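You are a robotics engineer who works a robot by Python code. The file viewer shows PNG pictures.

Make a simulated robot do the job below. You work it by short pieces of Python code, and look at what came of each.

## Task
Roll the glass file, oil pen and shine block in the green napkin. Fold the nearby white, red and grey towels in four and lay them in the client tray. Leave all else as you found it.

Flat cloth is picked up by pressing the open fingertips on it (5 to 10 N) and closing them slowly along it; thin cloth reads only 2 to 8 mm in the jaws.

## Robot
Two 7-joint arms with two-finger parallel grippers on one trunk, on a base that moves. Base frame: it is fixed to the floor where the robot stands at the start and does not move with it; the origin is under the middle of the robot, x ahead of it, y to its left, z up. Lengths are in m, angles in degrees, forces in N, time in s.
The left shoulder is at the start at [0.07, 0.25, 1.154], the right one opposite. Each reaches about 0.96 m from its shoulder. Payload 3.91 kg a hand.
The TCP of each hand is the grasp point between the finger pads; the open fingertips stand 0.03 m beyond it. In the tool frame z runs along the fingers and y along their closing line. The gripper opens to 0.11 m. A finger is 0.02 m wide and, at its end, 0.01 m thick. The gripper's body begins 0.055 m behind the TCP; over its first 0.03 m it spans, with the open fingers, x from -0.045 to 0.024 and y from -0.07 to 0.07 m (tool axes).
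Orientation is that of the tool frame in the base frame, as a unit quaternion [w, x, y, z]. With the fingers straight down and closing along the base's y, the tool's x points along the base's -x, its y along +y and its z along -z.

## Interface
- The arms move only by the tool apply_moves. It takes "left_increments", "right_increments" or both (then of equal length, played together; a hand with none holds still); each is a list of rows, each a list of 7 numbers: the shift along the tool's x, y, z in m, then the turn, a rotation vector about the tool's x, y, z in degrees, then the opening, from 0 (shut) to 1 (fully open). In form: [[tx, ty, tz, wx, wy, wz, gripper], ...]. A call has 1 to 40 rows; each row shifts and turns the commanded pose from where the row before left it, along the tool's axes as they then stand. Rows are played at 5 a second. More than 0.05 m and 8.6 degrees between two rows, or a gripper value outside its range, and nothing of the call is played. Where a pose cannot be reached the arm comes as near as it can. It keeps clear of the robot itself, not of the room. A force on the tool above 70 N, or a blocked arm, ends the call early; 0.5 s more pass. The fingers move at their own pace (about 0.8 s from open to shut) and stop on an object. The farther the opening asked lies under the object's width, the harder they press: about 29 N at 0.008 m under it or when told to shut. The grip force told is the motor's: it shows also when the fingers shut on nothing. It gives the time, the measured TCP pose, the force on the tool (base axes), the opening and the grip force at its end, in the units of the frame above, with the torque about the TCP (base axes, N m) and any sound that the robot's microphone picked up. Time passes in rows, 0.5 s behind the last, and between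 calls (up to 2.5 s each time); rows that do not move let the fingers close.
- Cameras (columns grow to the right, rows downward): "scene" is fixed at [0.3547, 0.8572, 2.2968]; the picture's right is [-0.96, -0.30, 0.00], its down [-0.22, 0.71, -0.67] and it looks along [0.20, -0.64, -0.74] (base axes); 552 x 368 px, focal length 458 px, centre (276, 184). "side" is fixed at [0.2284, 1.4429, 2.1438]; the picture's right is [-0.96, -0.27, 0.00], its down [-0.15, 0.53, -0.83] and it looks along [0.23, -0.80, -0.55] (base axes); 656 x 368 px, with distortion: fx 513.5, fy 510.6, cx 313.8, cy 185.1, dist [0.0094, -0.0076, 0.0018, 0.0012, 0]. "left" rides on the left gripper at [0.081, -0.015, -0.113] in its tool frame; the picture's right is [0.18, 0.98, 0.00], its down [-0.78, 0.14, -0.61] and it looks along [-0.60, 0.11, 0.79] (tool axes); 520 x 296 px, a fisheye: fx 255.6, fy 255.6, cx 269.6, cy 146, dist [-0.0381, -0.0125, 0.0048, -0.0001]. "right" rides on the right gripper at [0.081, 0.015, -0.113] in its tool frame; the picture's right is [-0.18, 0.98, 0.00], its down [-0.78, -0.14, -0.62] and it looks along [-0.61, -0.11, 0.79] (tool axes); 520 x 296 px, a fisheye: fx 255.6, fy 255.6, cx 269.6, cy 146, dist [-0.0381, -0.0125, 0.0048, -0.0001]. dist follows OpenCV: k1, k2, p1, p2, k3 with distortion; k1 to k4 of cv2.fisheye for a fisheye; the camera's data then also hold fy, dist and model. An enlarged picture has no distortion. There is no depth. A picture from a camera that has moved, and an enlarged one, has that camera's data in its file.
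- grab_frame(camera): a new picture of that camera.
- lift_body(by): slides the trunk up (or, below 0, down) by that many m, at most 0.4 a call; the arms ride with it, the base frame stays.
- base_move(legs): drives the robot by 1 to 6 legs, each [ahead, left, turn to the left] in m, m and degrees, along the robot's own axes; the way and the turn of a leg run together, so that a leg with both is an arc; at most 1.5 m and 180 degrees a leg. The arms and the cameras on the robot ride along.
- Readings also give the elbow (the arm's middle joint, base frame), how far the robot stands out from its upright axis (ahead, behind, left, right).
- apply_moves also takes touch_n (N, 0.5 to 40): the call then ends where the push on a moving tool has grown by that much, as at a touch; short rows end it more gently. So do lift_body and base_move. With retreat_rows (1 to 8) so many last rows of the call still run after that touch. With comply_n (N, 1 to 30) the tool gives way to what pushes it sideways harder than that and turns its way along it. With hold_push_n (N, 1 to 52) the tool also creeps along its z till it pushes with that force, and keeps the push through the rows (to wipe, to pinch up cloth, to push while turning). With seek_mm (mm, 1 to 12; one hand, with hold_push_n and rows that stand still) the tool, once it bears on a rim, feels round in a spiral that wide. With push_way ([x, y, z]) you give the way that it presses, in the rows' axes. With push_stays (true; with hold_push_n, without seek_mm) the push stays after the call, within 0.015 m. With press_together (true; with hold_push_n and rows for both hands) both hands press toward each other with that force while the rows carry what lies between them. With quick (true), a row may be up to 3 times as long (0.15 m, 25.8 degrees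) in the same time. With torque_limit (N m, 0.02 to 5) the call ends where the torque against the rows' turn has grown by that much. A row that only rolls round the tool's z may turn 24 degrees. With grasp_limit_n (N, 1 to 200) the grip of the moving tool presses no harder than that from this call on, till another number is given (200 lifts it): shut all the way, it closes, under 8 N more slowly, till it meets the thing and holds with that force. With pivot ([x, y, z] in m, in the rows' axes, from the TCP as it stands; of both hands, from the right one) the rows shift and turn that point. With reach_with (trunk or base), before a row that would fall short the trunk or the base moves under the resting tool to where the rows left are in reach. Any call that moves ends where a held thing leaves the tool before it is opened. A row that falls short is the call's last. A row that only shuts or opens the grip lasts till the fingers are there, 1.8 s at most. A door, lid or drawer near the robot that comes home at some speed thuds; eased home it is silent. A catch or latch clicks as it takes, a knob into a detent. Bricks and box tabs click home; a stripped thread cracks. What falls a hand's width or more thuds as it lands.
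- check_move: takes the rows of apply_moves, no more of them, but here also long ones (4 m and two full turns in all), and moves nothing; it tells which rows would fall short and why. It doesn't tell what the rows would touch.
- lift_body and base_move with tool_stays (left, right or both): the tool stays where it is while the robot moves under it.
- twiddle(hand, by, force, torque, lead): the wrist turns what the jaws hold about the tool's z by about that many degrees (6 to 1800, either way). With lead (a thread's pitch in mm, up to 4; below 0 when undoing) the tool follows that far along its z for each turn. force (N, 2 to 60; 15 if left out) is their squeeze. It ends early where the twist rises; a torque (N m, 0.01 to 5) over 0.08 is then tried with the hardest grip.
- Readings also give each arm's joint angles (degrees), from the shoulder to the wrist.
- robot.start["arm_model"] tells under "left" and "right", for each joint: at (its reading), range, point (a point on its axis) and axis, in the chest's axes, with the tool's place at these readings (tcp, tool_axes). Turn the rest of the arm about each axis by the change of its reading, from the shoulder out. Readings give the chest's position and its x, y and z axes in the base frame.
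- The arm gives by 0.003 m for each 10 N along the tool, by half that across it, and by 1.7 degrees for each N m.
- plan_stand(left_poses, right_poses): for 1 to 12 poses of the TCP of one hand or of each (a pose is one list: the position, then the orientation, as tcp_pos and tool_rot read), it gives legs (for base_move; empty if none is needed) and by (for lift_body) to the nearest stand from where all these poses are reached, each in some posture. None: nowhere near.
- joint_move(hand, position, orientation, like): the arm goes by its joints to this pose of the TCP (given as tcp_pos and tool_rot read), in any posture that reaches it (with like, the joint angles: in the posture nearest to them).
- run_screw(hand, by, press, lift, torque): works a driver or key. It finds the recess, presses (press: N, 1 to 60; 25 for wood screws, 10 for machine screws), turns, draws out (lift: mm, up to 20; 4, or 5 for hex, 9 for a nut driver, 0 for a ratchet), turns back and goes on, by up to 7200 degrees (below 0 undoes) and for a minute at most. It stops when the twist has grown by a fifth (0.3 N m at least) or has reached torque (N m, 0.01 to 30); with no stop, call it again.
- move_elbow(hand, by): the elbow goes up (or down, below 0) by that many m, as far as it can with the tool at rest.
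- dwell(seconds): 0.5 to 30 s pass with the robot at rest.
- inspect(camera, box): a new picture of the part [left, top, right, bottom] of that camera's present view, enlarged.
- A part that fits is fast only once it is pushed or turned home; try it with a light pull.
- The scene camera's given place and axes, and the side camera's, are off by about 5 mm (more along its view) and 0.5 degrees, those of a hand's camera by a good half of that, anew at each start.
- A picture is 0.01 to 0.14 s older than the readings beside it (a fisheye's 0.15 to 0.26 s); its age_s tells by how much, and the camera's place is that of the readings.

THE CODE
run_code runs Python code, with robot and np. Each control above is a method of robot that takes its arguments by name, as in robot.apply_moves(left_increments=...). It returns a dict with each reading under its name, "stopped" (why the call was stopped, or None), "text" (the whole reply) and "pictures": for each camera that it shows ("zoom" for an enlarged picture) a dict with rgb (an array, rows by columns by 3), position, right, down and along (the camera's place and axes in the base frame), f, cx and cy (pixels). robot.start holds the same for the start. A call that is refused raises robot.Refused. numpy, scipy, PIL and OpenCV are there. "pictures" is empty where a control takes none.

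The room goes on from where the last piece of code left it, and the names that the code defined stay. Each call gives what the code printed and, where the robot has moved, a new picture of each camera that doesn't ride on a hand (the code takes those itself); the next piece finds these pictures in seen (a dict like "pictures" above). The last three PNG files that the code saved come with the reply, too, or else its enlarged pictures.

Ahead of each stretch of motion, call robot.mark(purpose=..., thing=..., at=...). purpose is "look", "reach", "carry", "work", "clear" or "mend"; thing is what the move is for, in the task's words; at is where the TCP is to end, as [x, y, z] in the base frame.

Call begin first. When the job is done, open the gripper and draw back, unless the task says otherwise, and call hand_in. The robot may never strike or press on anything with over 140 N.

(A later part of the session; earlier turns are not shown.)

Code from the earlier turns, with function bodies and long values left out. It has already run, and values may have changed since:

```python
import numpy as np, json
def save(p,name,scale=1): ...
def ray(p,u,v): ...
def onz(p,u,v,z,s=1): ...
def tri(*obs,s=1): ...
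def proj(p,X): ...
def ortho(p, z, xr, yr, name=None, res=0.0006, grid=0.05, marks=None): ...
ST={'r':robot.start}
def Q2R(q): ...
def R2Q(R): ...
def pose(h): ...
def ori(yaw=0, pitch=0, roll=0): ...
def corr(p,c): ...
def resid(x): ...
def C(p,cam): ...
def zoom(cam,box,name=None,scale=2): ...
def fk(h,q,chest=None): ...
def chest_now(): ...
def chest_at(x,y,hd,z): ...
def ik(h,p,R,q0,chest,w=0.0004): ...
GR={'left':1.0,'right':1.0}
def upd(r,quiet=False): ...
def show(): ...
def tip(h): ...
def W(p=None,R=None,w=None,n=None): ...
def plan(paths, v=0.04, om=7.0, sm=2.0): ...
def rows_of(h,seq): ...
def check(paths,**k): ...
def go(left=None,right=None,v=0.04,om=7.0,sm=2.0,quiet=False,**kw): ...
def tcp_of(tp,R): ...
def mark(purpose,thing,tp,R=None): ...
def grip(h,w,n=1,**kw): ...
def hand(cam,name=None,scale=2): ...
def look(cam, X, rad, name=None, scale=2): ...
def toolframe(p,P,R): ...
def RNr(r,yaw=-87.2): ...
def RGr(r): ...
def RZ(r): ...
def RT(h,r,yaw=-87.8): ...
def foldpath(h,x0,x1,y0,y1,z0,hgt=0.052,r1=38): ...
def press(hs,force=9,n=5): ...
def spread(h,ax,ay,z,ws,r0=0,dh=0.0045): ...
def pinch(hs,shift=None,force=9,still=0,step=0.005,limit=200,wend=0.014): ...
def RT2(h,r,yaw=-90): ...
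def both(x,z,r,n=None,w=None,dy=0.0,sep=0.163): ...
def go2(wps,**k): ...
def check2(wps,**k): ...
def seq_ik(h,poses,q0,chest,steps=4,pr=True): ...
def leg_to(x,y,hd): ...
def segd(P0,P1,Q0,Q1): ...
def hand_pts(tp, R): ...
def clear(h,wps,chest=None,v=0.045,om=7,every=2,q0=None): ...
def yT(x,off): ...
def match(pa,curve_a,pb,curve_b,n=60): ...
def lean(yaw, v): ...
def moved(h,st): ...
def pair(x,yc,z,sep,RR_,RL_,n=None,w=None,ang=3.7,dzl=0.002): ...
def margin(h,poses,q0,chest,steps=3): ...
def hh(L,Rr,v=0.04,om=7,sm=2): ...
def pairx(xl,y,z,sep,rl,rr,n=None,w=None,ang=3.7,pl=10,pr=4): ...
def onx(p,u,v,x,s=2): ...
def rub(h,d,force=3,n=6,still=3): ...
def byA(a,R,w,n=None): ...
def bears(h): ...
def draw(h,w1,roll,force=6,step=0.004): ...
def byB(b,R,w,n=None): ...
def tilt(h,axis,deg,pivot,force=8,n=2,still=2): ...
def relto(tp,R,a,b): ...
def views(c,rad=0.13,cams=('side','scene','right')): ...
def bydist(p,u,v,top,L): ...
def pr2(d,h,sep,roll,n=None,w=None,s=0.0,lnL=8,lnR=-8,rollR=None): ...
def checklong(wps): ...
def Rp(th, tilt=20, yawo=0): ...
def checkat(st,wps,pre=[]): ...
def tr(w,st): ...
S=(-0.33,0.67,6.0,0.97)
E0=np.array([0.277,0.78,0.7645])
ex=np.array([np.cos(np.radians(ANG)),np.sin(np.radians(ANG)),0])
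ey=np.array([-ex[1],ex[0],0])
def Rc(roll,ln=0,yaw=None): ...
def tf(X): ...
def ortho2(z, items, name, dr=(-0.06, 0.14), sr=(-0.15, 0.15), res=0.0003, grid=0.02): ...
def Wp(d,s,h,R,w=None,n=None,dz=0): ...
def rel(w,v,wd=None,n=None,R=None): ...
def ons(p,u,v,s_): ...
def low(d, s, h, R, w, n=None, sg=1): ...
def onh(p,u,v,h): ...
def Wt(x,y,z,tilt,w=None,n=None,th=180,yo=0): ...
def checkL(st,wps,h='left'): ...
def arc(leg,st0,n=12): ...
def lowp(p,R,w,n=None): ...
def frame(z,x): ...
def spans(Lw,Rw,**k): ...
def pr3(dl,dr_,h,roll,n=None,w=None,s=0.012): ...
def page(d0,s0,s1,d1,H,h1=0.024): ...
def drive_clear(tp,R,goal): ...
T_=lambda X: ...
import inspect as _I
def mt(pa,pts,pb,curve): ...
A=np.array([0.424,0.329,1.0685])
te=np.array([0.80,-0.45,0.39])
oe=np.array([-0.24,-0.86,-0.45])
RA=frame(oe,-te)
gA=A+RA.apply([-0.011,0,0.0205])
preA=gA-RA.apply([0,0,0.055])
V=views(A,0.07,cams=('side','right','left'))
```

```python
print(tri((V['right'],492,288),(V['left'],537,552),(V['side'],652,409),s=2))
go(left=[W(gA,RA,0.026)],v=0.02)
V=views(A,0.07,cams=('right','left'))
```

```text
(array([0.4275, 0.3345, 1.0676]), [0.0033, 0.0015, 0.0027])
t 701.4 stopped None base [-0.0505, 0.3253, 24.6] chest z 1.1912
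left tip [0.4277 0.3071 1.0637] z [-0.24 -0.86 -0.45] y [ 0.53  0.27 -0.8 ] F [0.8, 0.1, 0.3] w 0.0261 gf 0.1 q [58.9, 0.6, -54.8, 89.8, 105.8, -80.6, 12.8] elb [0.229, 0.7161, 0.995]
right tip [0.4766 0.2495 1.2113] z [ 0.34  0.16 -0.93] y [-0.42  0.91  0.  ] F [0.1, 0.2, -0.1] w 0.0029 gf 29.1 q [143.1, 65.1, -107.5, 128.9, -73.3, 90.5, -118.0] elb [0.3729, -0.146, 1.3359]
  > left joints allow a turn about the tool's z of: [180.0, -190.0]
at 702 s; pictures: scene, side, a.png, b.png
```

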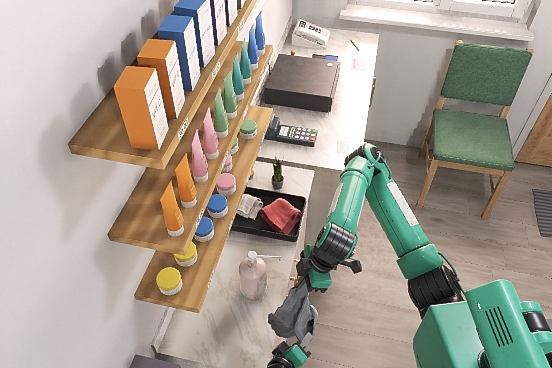

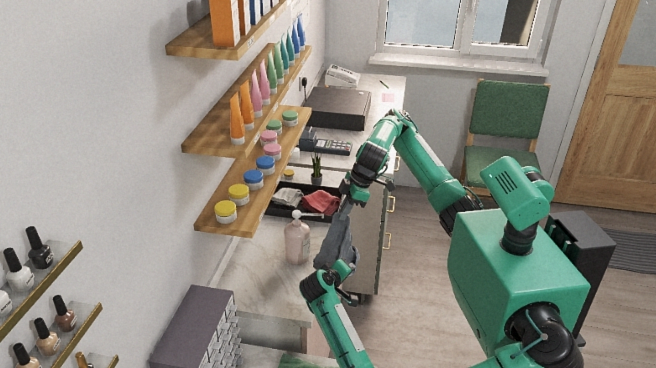

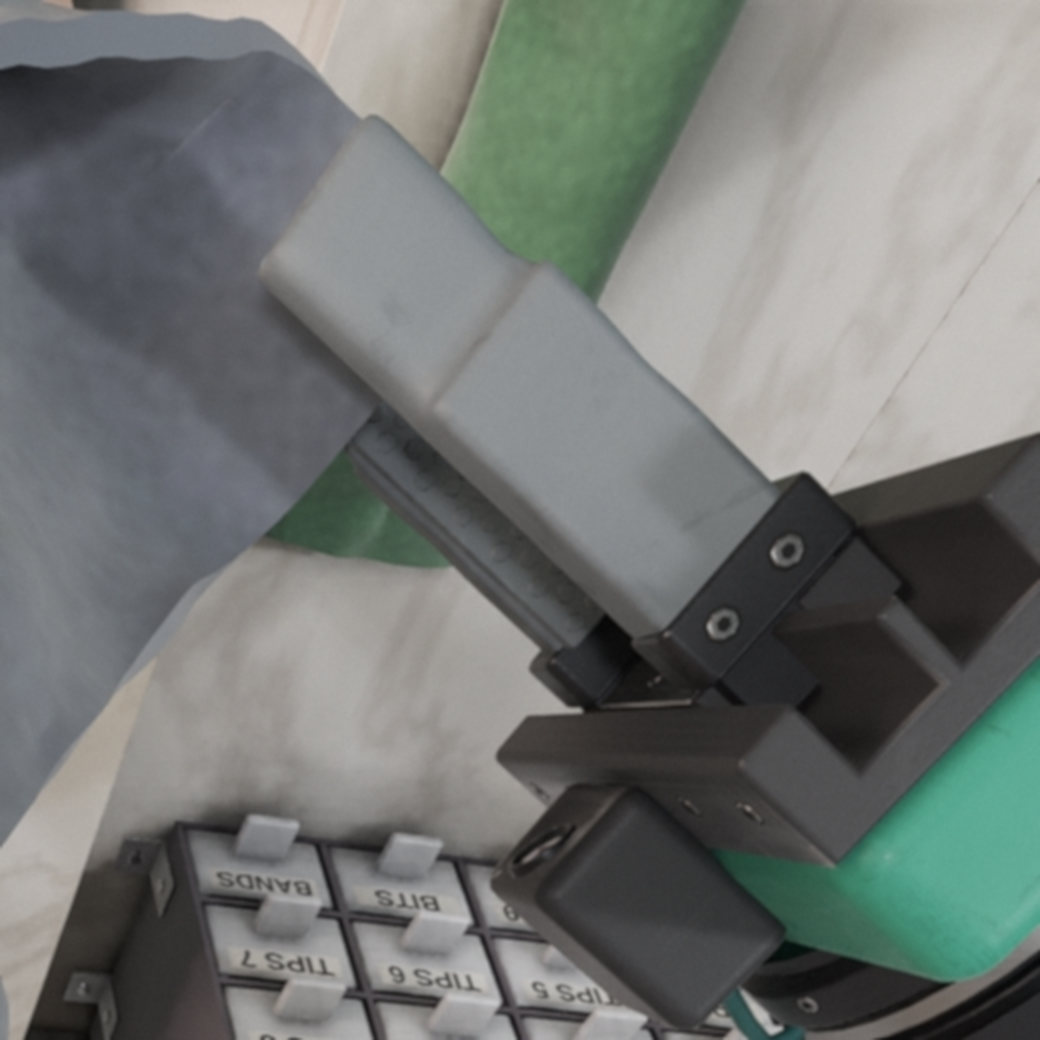

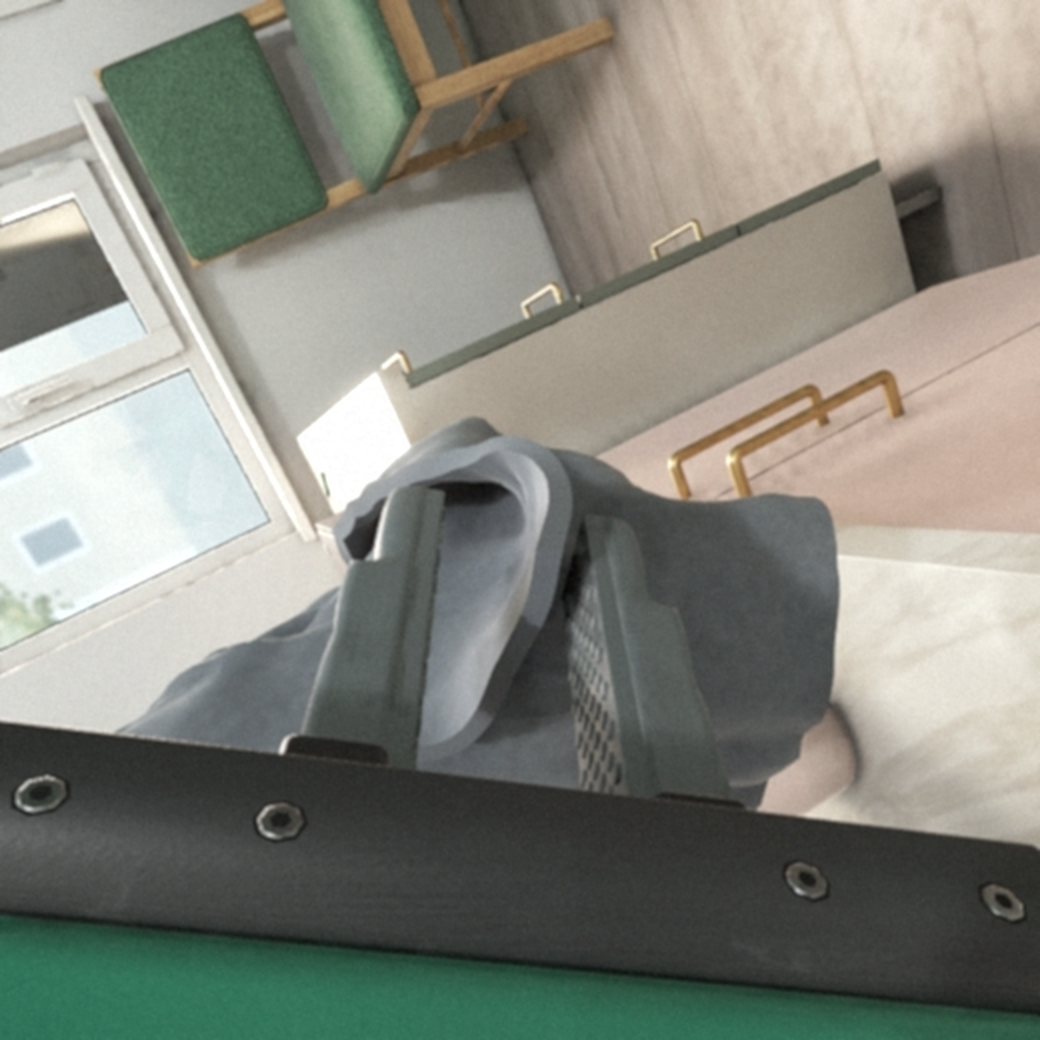

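```python
grip('left',0)
V=views(A,0.07,cams=('right','left'))
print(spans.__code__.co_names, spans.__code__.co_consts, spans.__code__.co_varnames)
```

```text
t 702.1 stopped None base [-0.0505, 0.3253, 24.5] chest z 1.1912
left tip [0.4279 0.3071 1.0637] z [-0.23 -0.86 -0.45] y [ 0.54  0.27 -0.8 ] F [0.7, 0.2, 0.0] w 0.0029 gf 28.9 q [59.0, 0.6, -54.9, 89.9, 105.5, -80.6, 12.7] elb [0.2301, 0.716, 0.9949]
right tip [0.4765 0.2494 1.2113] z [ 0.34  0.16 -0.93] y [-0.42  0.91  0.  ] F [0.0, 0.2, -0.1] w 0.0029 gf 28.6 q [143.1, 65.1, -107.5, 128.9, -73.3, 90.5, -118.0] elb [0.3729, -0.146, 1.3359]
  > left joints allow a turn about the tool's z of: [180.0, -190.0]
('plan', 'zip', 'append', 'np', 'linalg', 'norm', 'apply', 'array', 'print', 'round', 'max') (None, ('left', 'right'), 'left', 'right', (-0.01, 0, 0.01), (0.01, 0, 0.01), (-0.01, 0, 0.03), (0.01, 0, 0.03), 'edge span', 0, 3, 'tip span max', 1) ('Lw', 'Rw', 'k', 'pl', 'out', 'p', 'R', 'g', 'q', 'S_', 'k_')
at 702 s; pictures: scene, side, a.png, b.png
```

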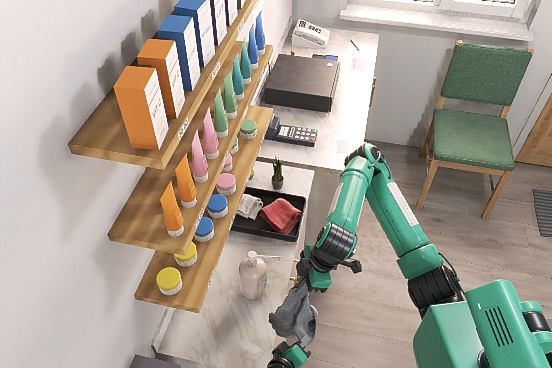

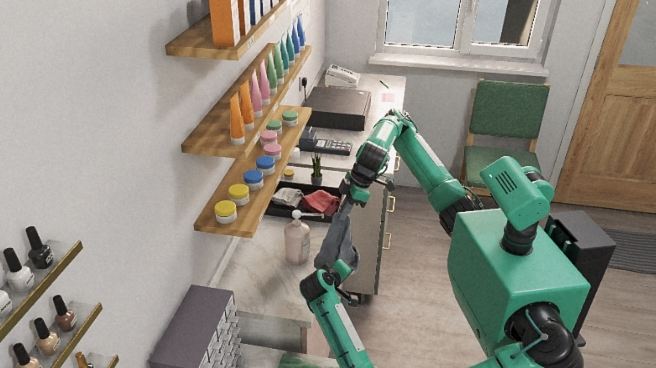

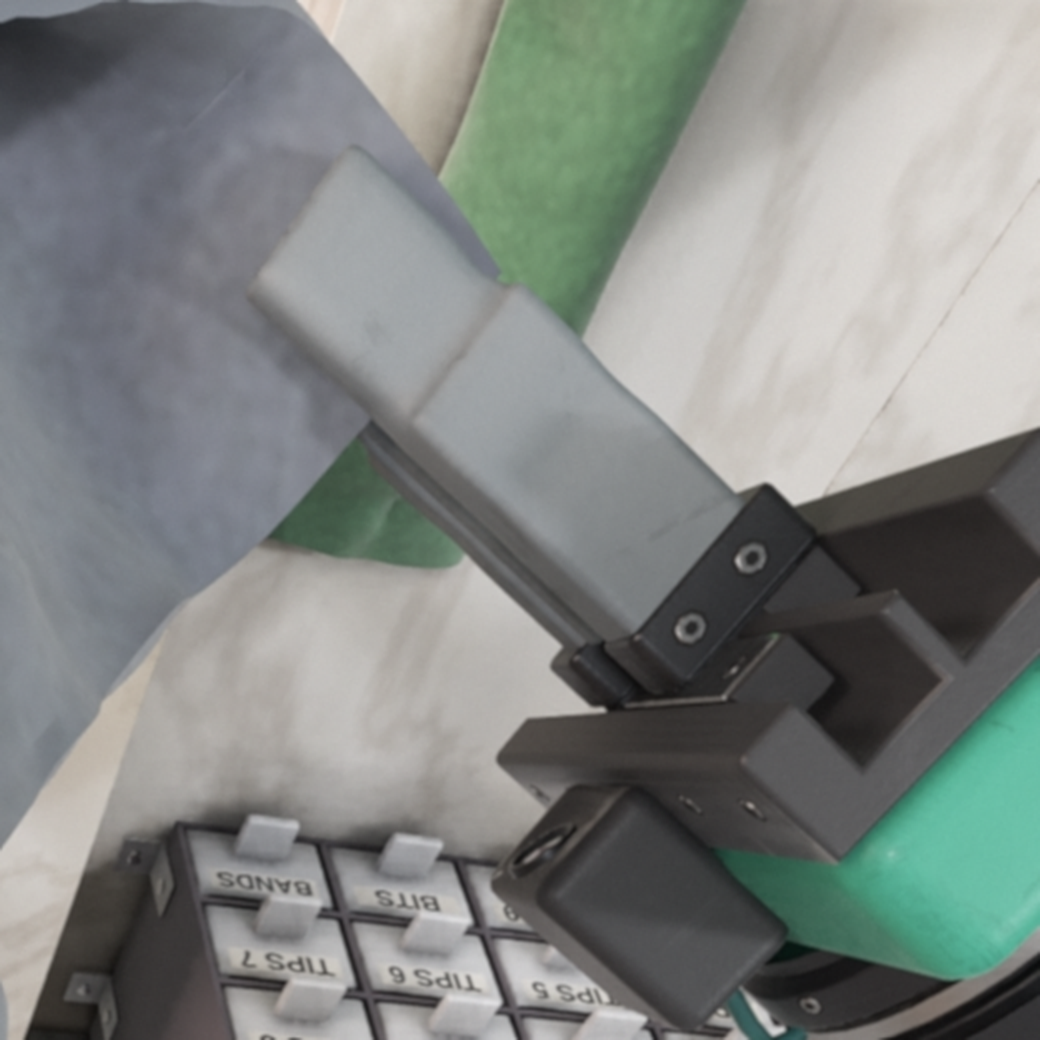

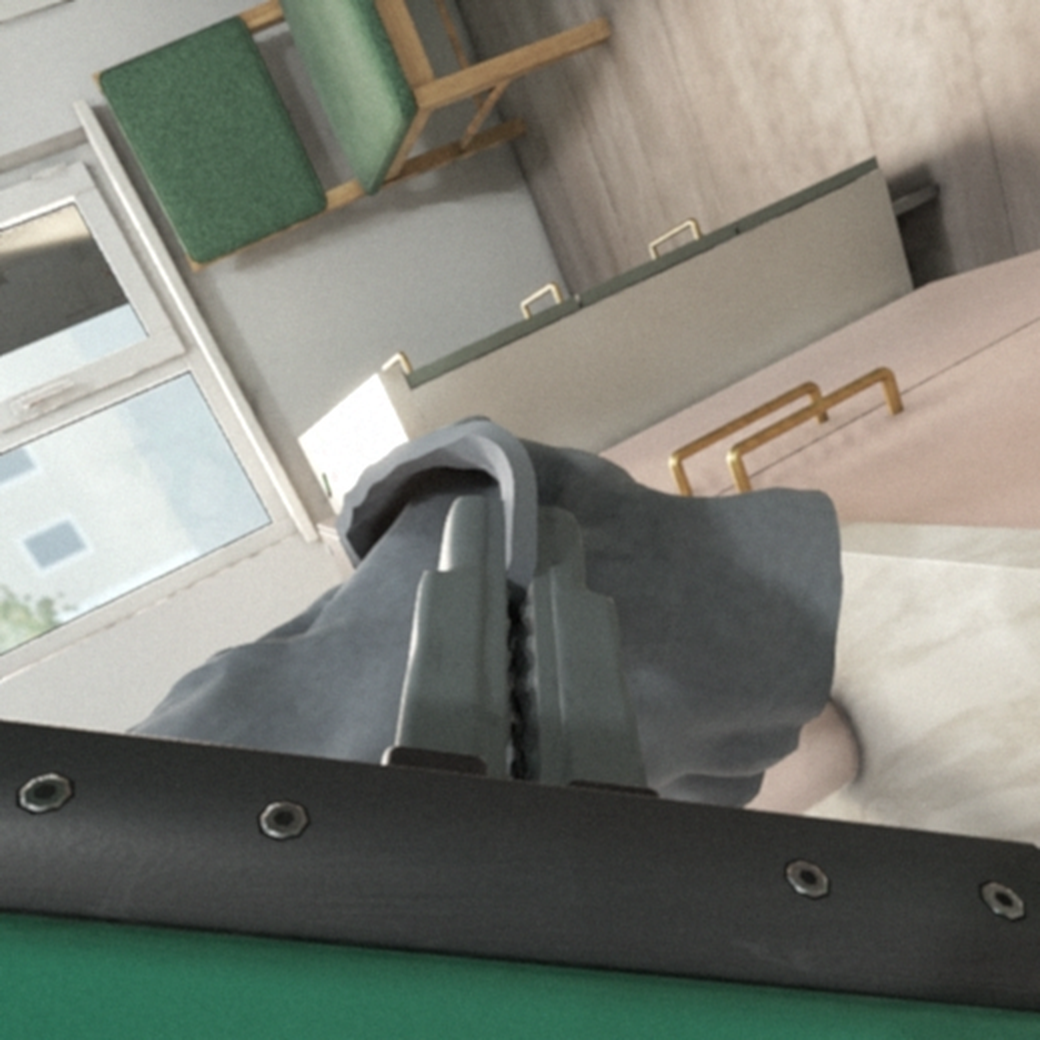

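```python
here=ST['r']['robot x, y, heading']
sep=0.178
top=[tr(w,S) for w in pr2(-0.04,0.16,sep,0)]
for w in top: print(w['p'],np.round(w['R'].as_matrix().T,2).tolist())
spans([top[0]],[top[1]])
check({'left':[top[0]],'right':[top[1]]})
```

```text
[0.4193 0.6893 1.1457] [[-0.38, 0.92, -0.14], [0.92, 0.38, 0.0], [0.05, -0.13, -0.99]]
[0.4872 0.5247 1.1412] [[-0.38, 0.92, 0.14], [0.92, 0.38, 0.0], [-0.05, 0.13, -0.99]]
edge span [0.168 0.162 0.155 0.15  0.145 0.141 0.139 0.137 0.137 0.139 0.141 0.145
 0.15  0.157 0.162 0.164]
tip span max 0.158
16 rows: every row is in reach
at 702 s; pictures: scene, side
```

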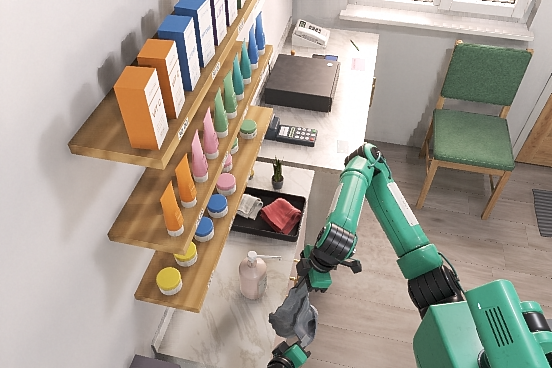

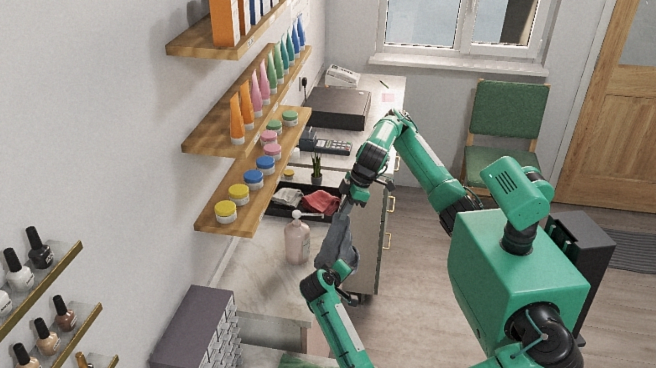

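```python
mark('work','grey towel',top[0]['p'],top[0]['R'])
go(left=[top[0]],right=[top[1]])
cT=(top[0]['p']+top[1]['p'])/2-np.array([0,0,0.09])
V=views(cT,0.17,cams=('side','right','left'))
```

```text
t 706.6 stopped None base [-0.0505, 0.3253, 24.6] chest z 1.1927
left tip [0.4205 0.6892 1.1457] z [ 0.05 -0.13 -0.99] y [ 0.93  0.38 -0.01] F [0.7, 0.0, -0.3] w 0.0029 gf 29.1 q [96.6, 35.1, -73.0, 96.3, 102.1, -103.2, -28.0] elb [0.122, 0.9159, 1.238]
right tip [0.4864 0.5254 1.1411] z [-0.05  0.13 -0.99] y [0.92 0.38 0.  ] F [0.4, 0.0, -0.2] w 0.0029 gf 29.0 q [127.7, 22.5, -115.6, 94.7, -52.4, 72.6, -27.5] elb [0.451, 0.13, 1.4161]
  > left joints allow a turn about the tool's z of: [140.0, -200.0]
  > right joints allow a turn about the tool's z of: [220.0, -150.0]
at 709 s; pictures: scene, side, a.png, b.png, c.png
```

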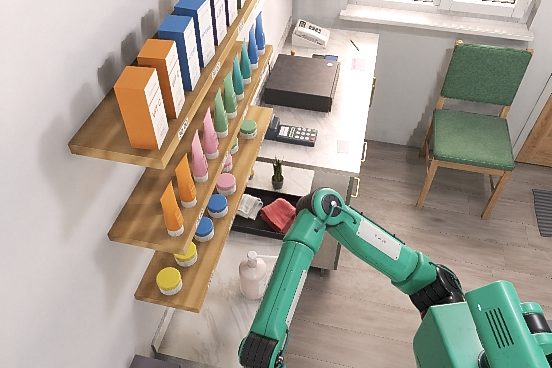

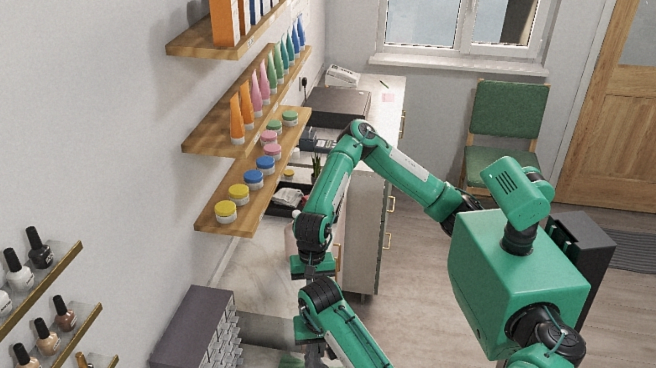

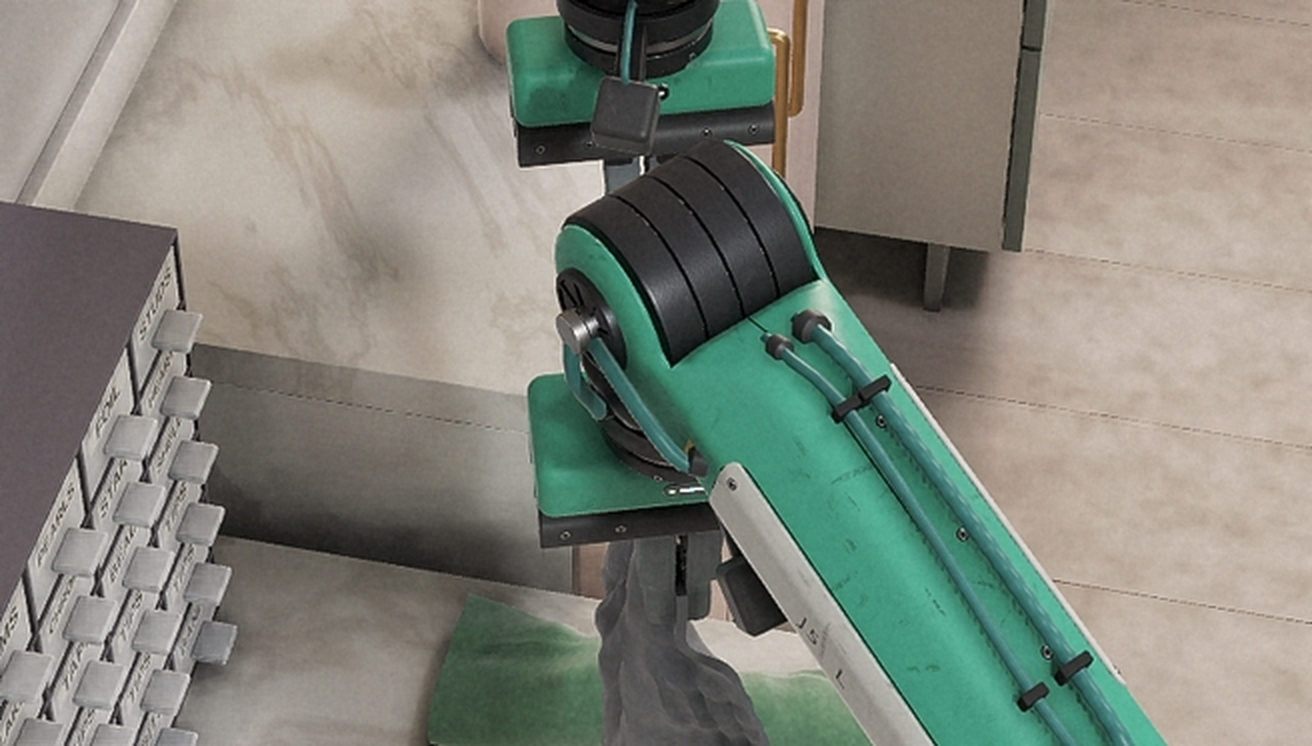

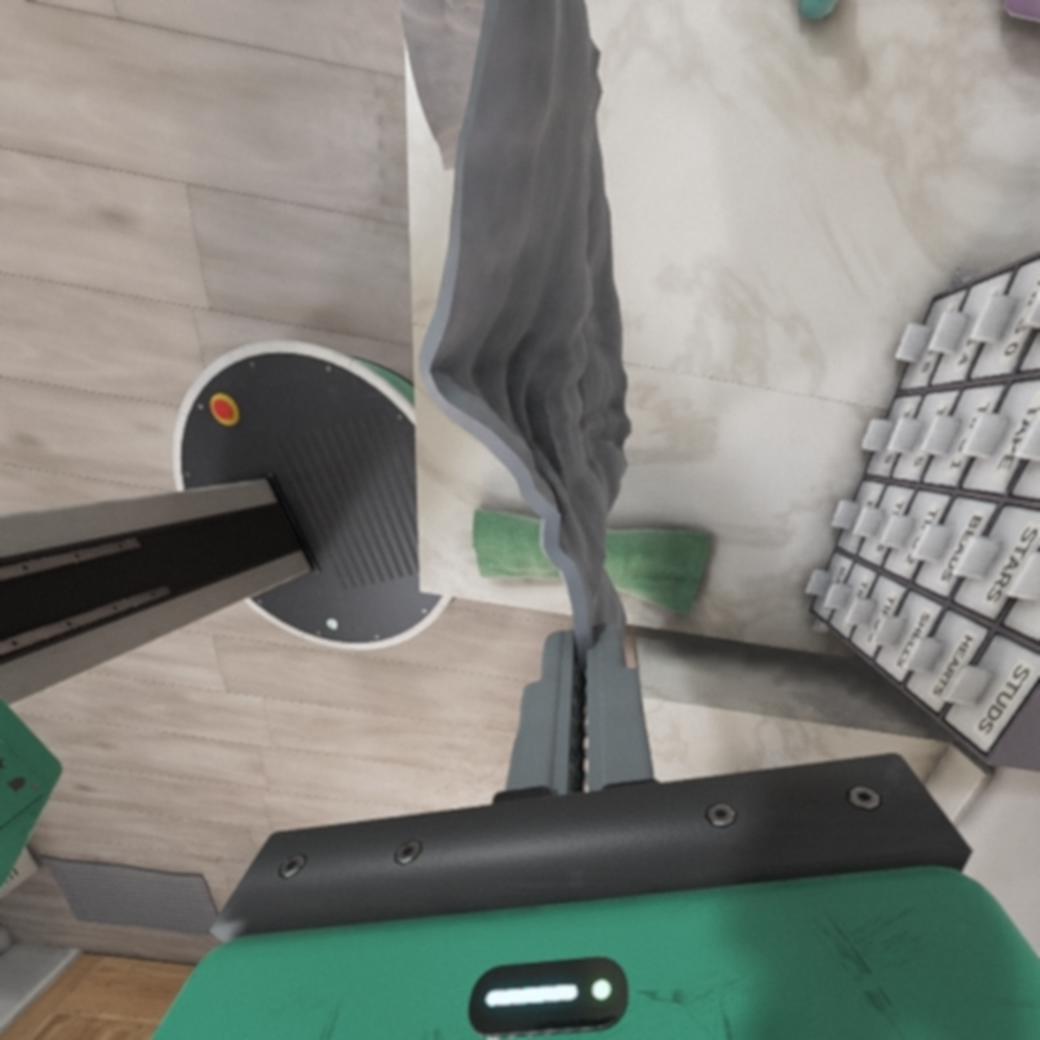

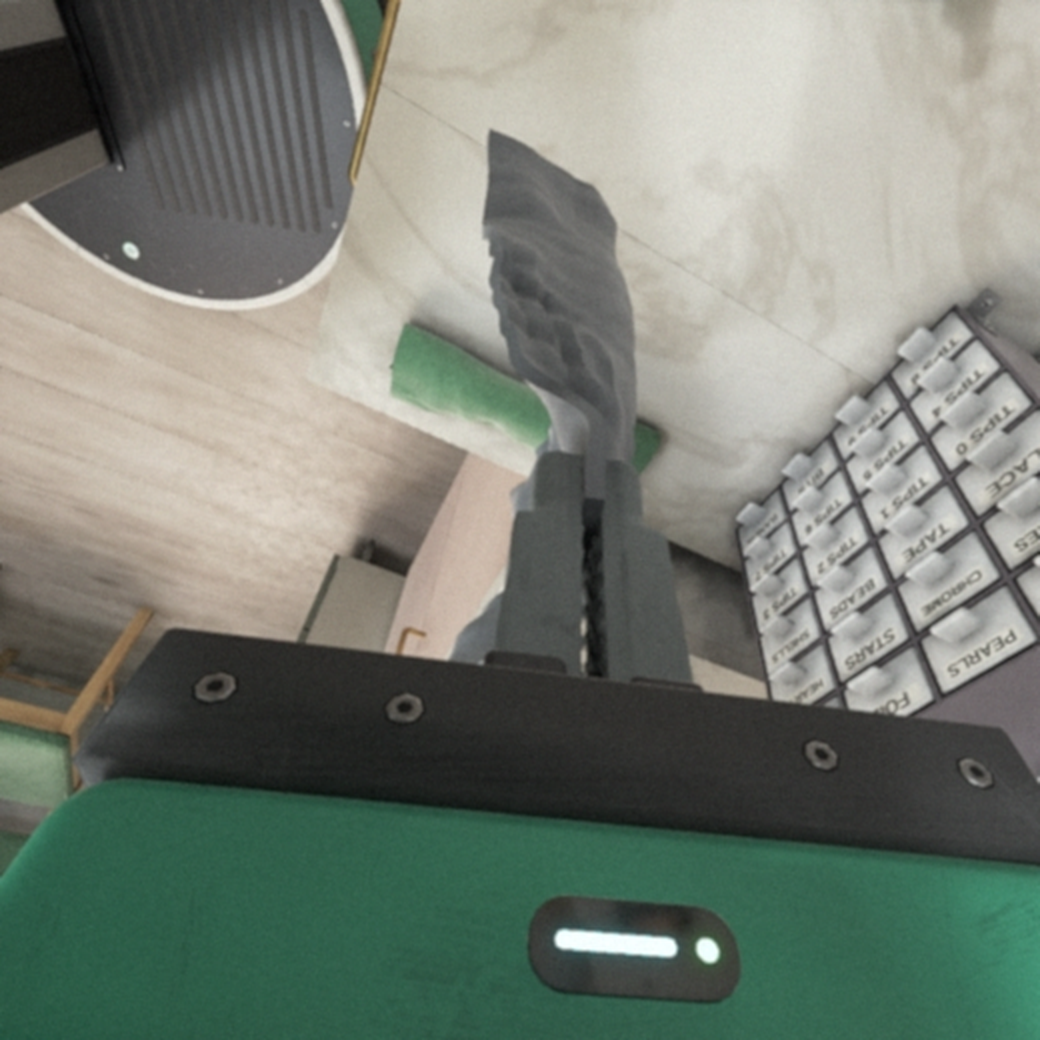

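```python
tp=pr2(-0.04,0.16,sep,0)
mark('carry','grey towel',tp[0]['p'],tp[0]['R'])
lg=leg_to(*S[:3]); print(lg)
r=robot.base_move(legs=[lg]); upd(r); print(r['stopped'], r['robot x, y, heading'])
r=robot.lift_body(by=0.97-ST['r']['chest position'][2]); upd(r); show(r) if False else None
here=ST['r']['robot x, y, heading']
print(r['stopped'],here,ST['r']['chest position'],tip('left'),tip('right'),tp[0]['p'],tp[1]['p'])
hand('left','a.png'); hand('right','b.png')
```

```text
[-0.17942358065198916, 0.4080247621554897, -18.6]
t 712.1 stopped None base [-0.3341, 0.6685, 6.0] chest z 1.1925
left tip [0.2336 0.8603 1.1451] z [-0.   -0.13 -0.99] y [ 1.    0.06 -0.01] F [0.6, -0.4, 0.0] w 0.0029 gf 29.3 q [96.6, 35.0, -73.0, 96.3, 102.0, -103.1, -27.9] elb [0.0239, 1.172, 1.238]
right tip [0.2429 0.6843 1.1403] z [-0.01  0.14 -0.99] y [ 1.    0.07 -0.  ] F [0.3, -0.4, -0.3] w 0.0029 gf 29.0 q [127.6, 22.6, -115.6, 94.7, -52.4, 72.6, -27.6] elb [0.081, 0.323, 1.4159]
None [-0.3341, 0.6685, 6.0]
t 715.6 stopped None base [-0.3341, 0.6686, 6.0] chest z 0.9707
left tip [0.2327 0.8607 0.9238] z [ 0.   -0.14 -0.99] y [ 1.    0.06 -0.01] F [0.7, 0.3, 0.4] w 0.0029 gf 28.3 q [96.7, 34.9, -73.1, 96.1, 102.0, -103.1, -27.9] elb [0.024, 1.1719, 1.016]
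right tip [0.2419 0.6852 0.9191] z [-0.01  0.14 -0.99] y [1.   0.07 0.  ] F [0.4, 0.0, -0.1] w 0.0029 gf 28.9 q [127.7, 22.5, -115.7, 94.6, -52.3, 72.6, -27.7] elb [0.0811, 0.3229, 1.1939]
None [-0.3341, 0.6686, 6.0] [-0.3272, 0.6691, 0.9707] [0.2327 0.8607 0.9238] [0.2419 0.6852 0.9191] [0.231  0.8661 0.9245] [0.2431 0.6885 0.92  ]
at 716 s; pictures: scene, side, a.png, b.png
```

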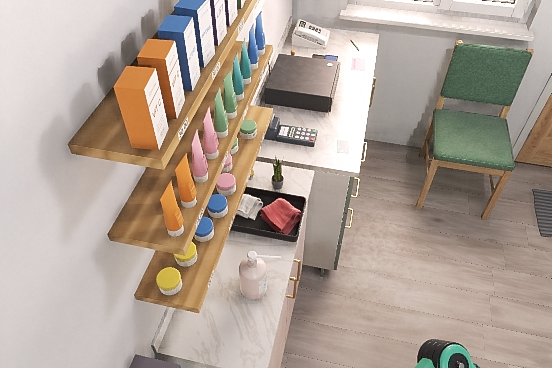

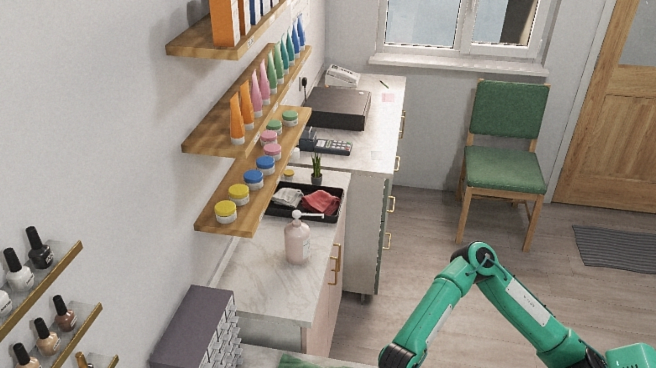

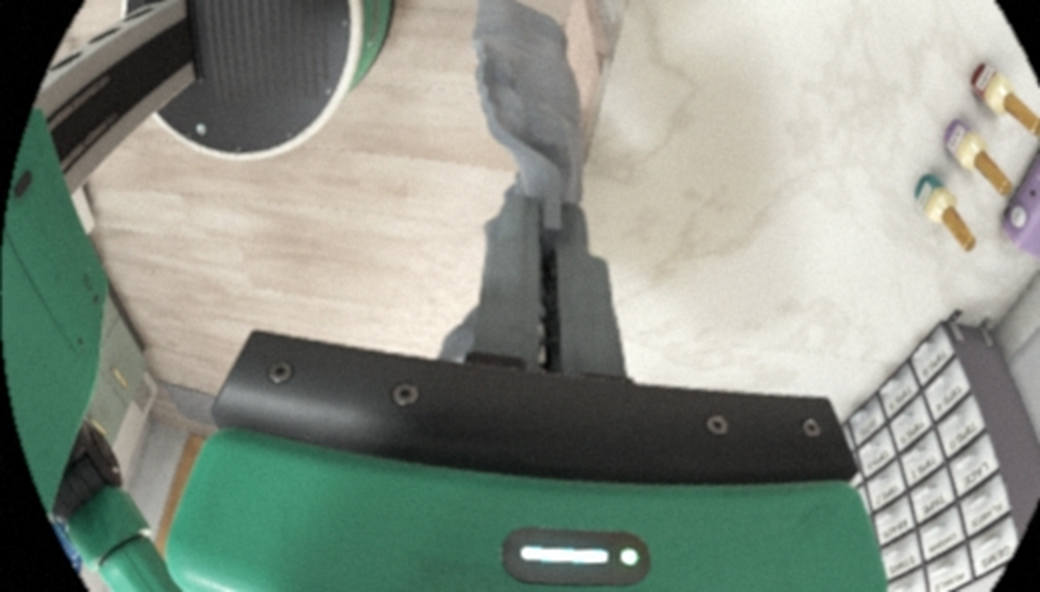

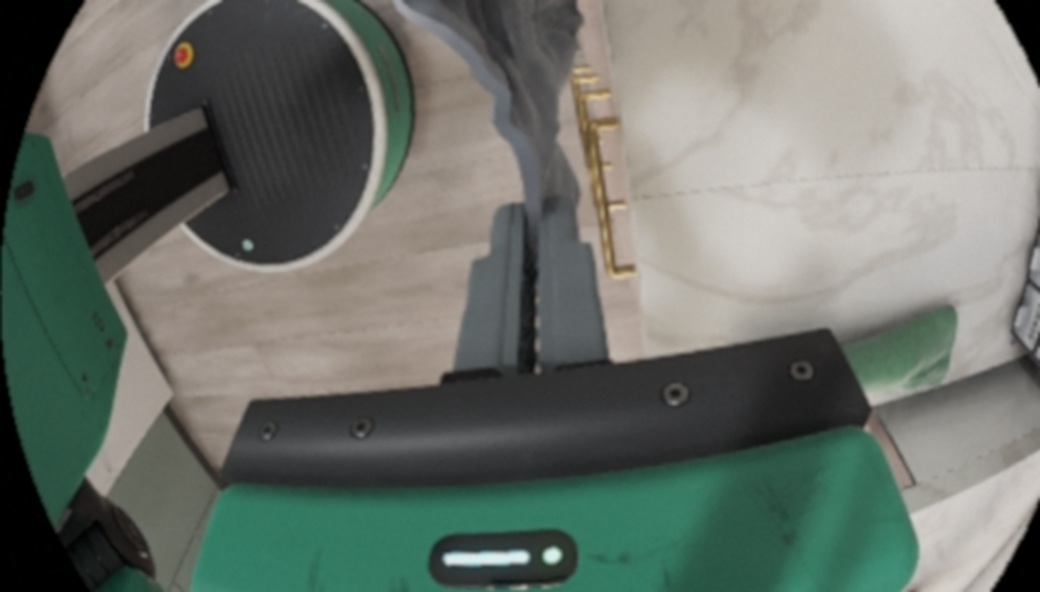

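```python
sep=0.182
wp=[pr2(0.04,0.145,sep,-6),pr2(0.142,0.07,sep,-10)]
check2(wp)
mark('work','grey towel',wp[-1][0]['p'],wp[-1][0]['R'])
go2(wp,v=0.025)
```

```text
8 rows: every row is in reach
t 719.4 stopped None base [-0.3341, 0.6686, 6.0] chest z 0.9692
left tip [0.4126 0.8812 0.8339] z [-0.16 -0.15 -0.98] y [ 0.98  0.07 -0.17] F [0.6, 0.2, 0.1] w 0.0029 gf 29.3 q [93.8, 12.6, -81.8, 41.0, 97.1, -103.6, -61.0] elb [0.097, 1.033, 0.9989]
right tip [0.4253 0.6986 0.829 ] z [-0.18  0.13 -0.98] y [ 0.98  0.06 -0.17] F [0.3, -0.2, -0.2] w 0.0029 gf 28.8 q [104.3, 3.9, -115.1, 39.2, -50.4, 90.0, -56.0] elb [0.154, 0.4588, 1.0609]
  > left joints allow a turn about the tool's z of: [110.0, -230.0]
  > right joints allow a turn about the tool's z of: [230.0, -110.0]
at 720 s; pictures: scene, side
```

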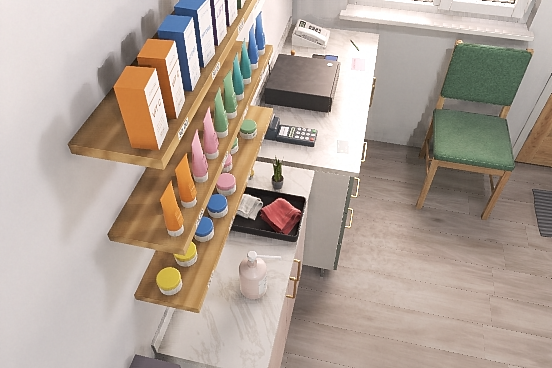

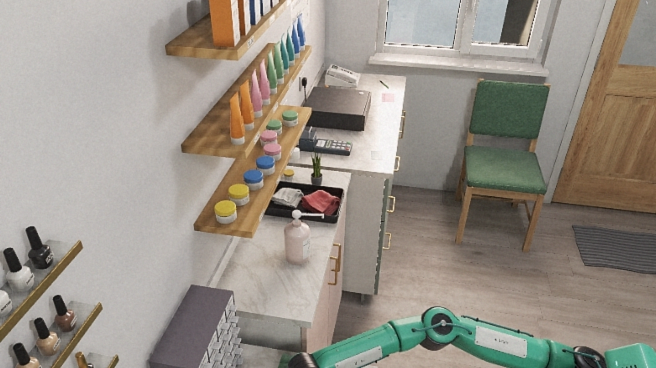

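```python
cH=Wp(0.02,0,0.0,RA)['p']
V=views(cH,0.16,cams=('left','right'))
```

```text
at 721 s; pictures: a.png, b.png
```

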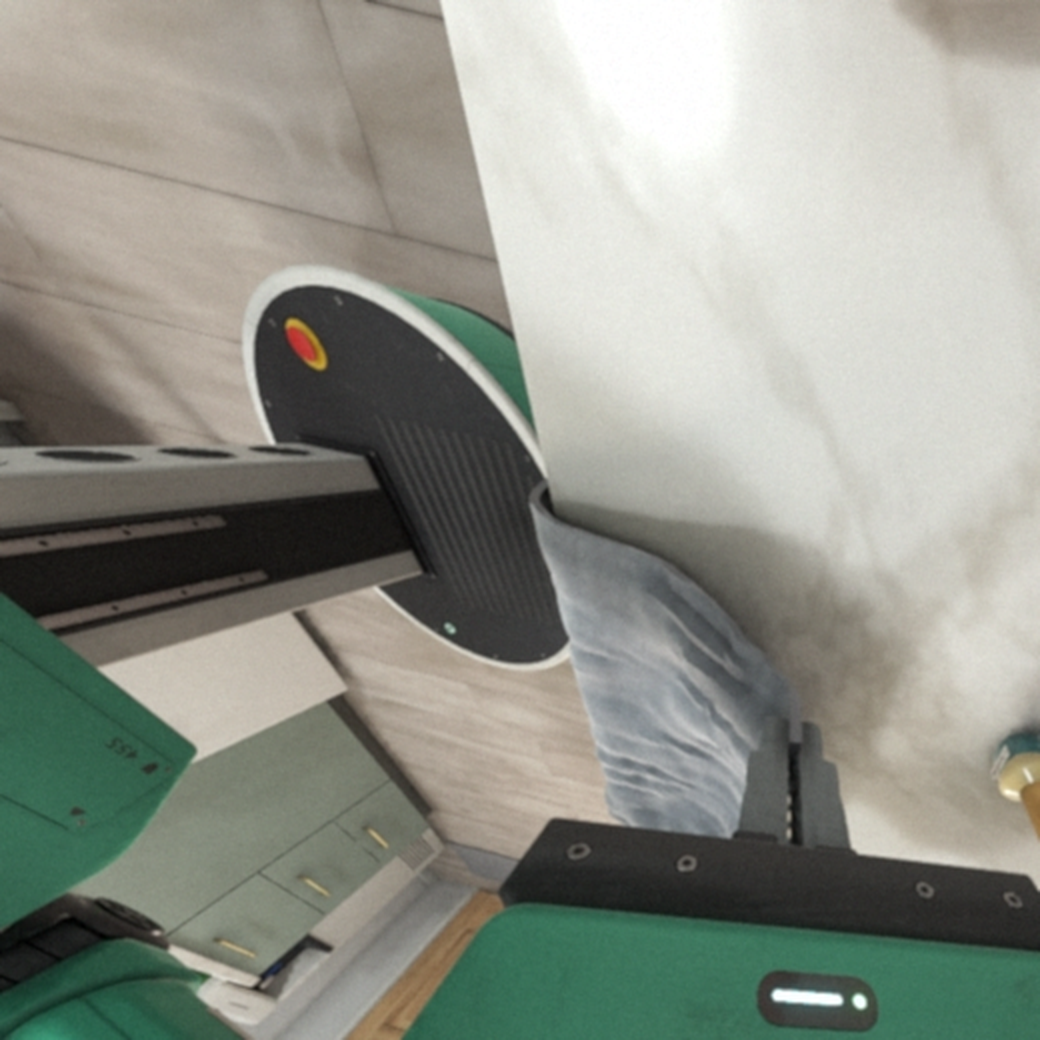

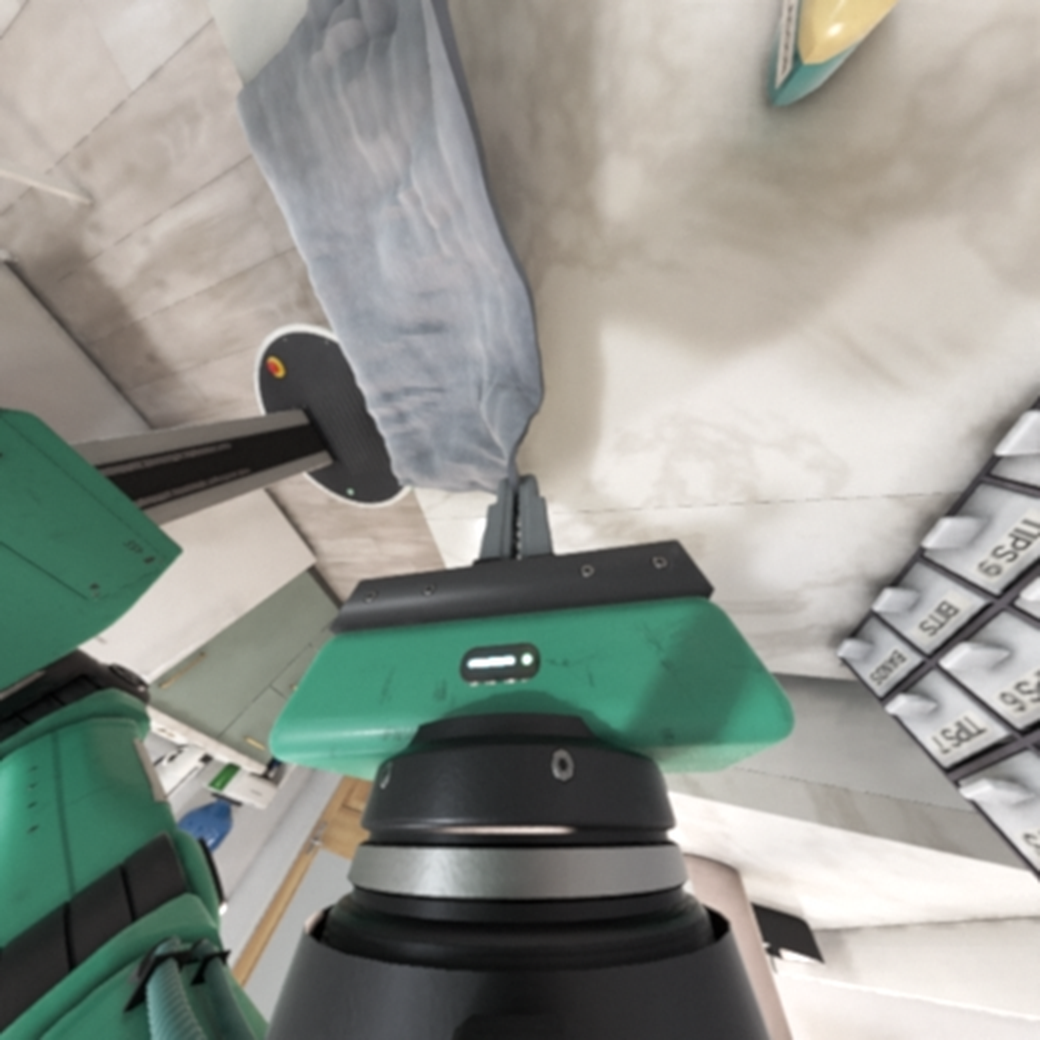

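```python
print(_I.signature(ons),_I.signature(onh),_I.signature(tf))
def T(X): 
    X=np.array(X)-E0; return np.round([X@ex,X@ey,X[2]],4)
print(T(tip('left')),T(tip('right')))
def rayT(p,u,v,s=None,h=None,d=None,sc=2):
    o,dd=ray(p,(u+.5)/sc-.5,(v+.5)/sc-.5)
    oT=np.array([(o-E0)@ex,(o-E0)@ey,(o-E0)[2]]); dT=np.array([dd@ex,dd@ey,dd[2]])
    k,val=(1,s) if s is not None else ((2,h) if h is not None else (0,d))
    return np.round(oT+dT*(val-oT[k])/dT[k],4)
for uv in [(797,722),(785,685),(745,640),(700,590),(660,558),(600,535),(555,520),(535,503),(545,485)]:
    print(uv,rayT(V['left'],*uv,s=0.104),rayT(V['left'],*uv,h=0.004))
for uv in [(238,100),(290,230),(340,340),(400,487)]:
    print(uv,rayT(V['right'],*uv,h=0.0))
for uv in [(535,505),(565,620),(610,815)]:
    print(uv,rayT(V['left'],*uv,h=0.0))
for uv in [(440,5),(545,470)]:
    print('edge',uv,rayT(V['left'],*uv,h=0.0))
V2=views(Wp(0.0,0.105,0.0,RA)['p'],0.04,cams=('left','right'))
```

```text
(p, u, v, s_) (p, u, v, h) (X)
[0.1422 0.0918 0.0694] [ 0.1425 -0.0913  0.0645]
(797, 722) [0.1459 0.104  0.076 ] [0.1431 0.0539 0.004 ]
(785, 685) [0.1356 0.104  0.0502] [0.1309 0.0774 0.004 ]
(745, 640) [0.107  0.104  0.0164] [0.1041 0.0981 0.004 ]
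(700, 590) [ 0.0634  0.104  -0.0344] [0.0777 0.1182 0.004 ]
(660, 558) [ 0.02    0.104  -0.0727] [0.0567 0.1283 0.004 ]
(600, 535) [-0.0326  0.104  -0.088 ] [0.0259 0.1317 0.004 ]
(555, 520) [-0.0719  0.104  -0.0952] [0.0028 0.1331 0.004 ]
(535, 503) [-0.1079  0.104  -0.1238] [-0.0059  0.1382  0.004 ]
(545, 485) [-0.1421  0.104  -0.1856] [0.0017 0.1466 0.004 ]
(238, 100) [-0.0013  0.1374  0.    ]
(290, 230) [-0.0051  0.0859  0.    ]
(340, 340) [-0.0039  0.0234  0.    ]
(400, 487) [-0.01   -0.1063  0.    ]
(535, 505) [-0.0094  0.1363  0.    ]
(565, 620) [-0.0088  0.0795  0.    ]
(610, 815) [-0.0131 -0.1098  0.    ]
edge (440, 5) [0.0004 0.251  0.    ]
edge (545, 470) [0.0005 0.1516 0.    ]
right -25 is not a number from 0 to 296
at 721 s; pictures: a.png, b.png
```

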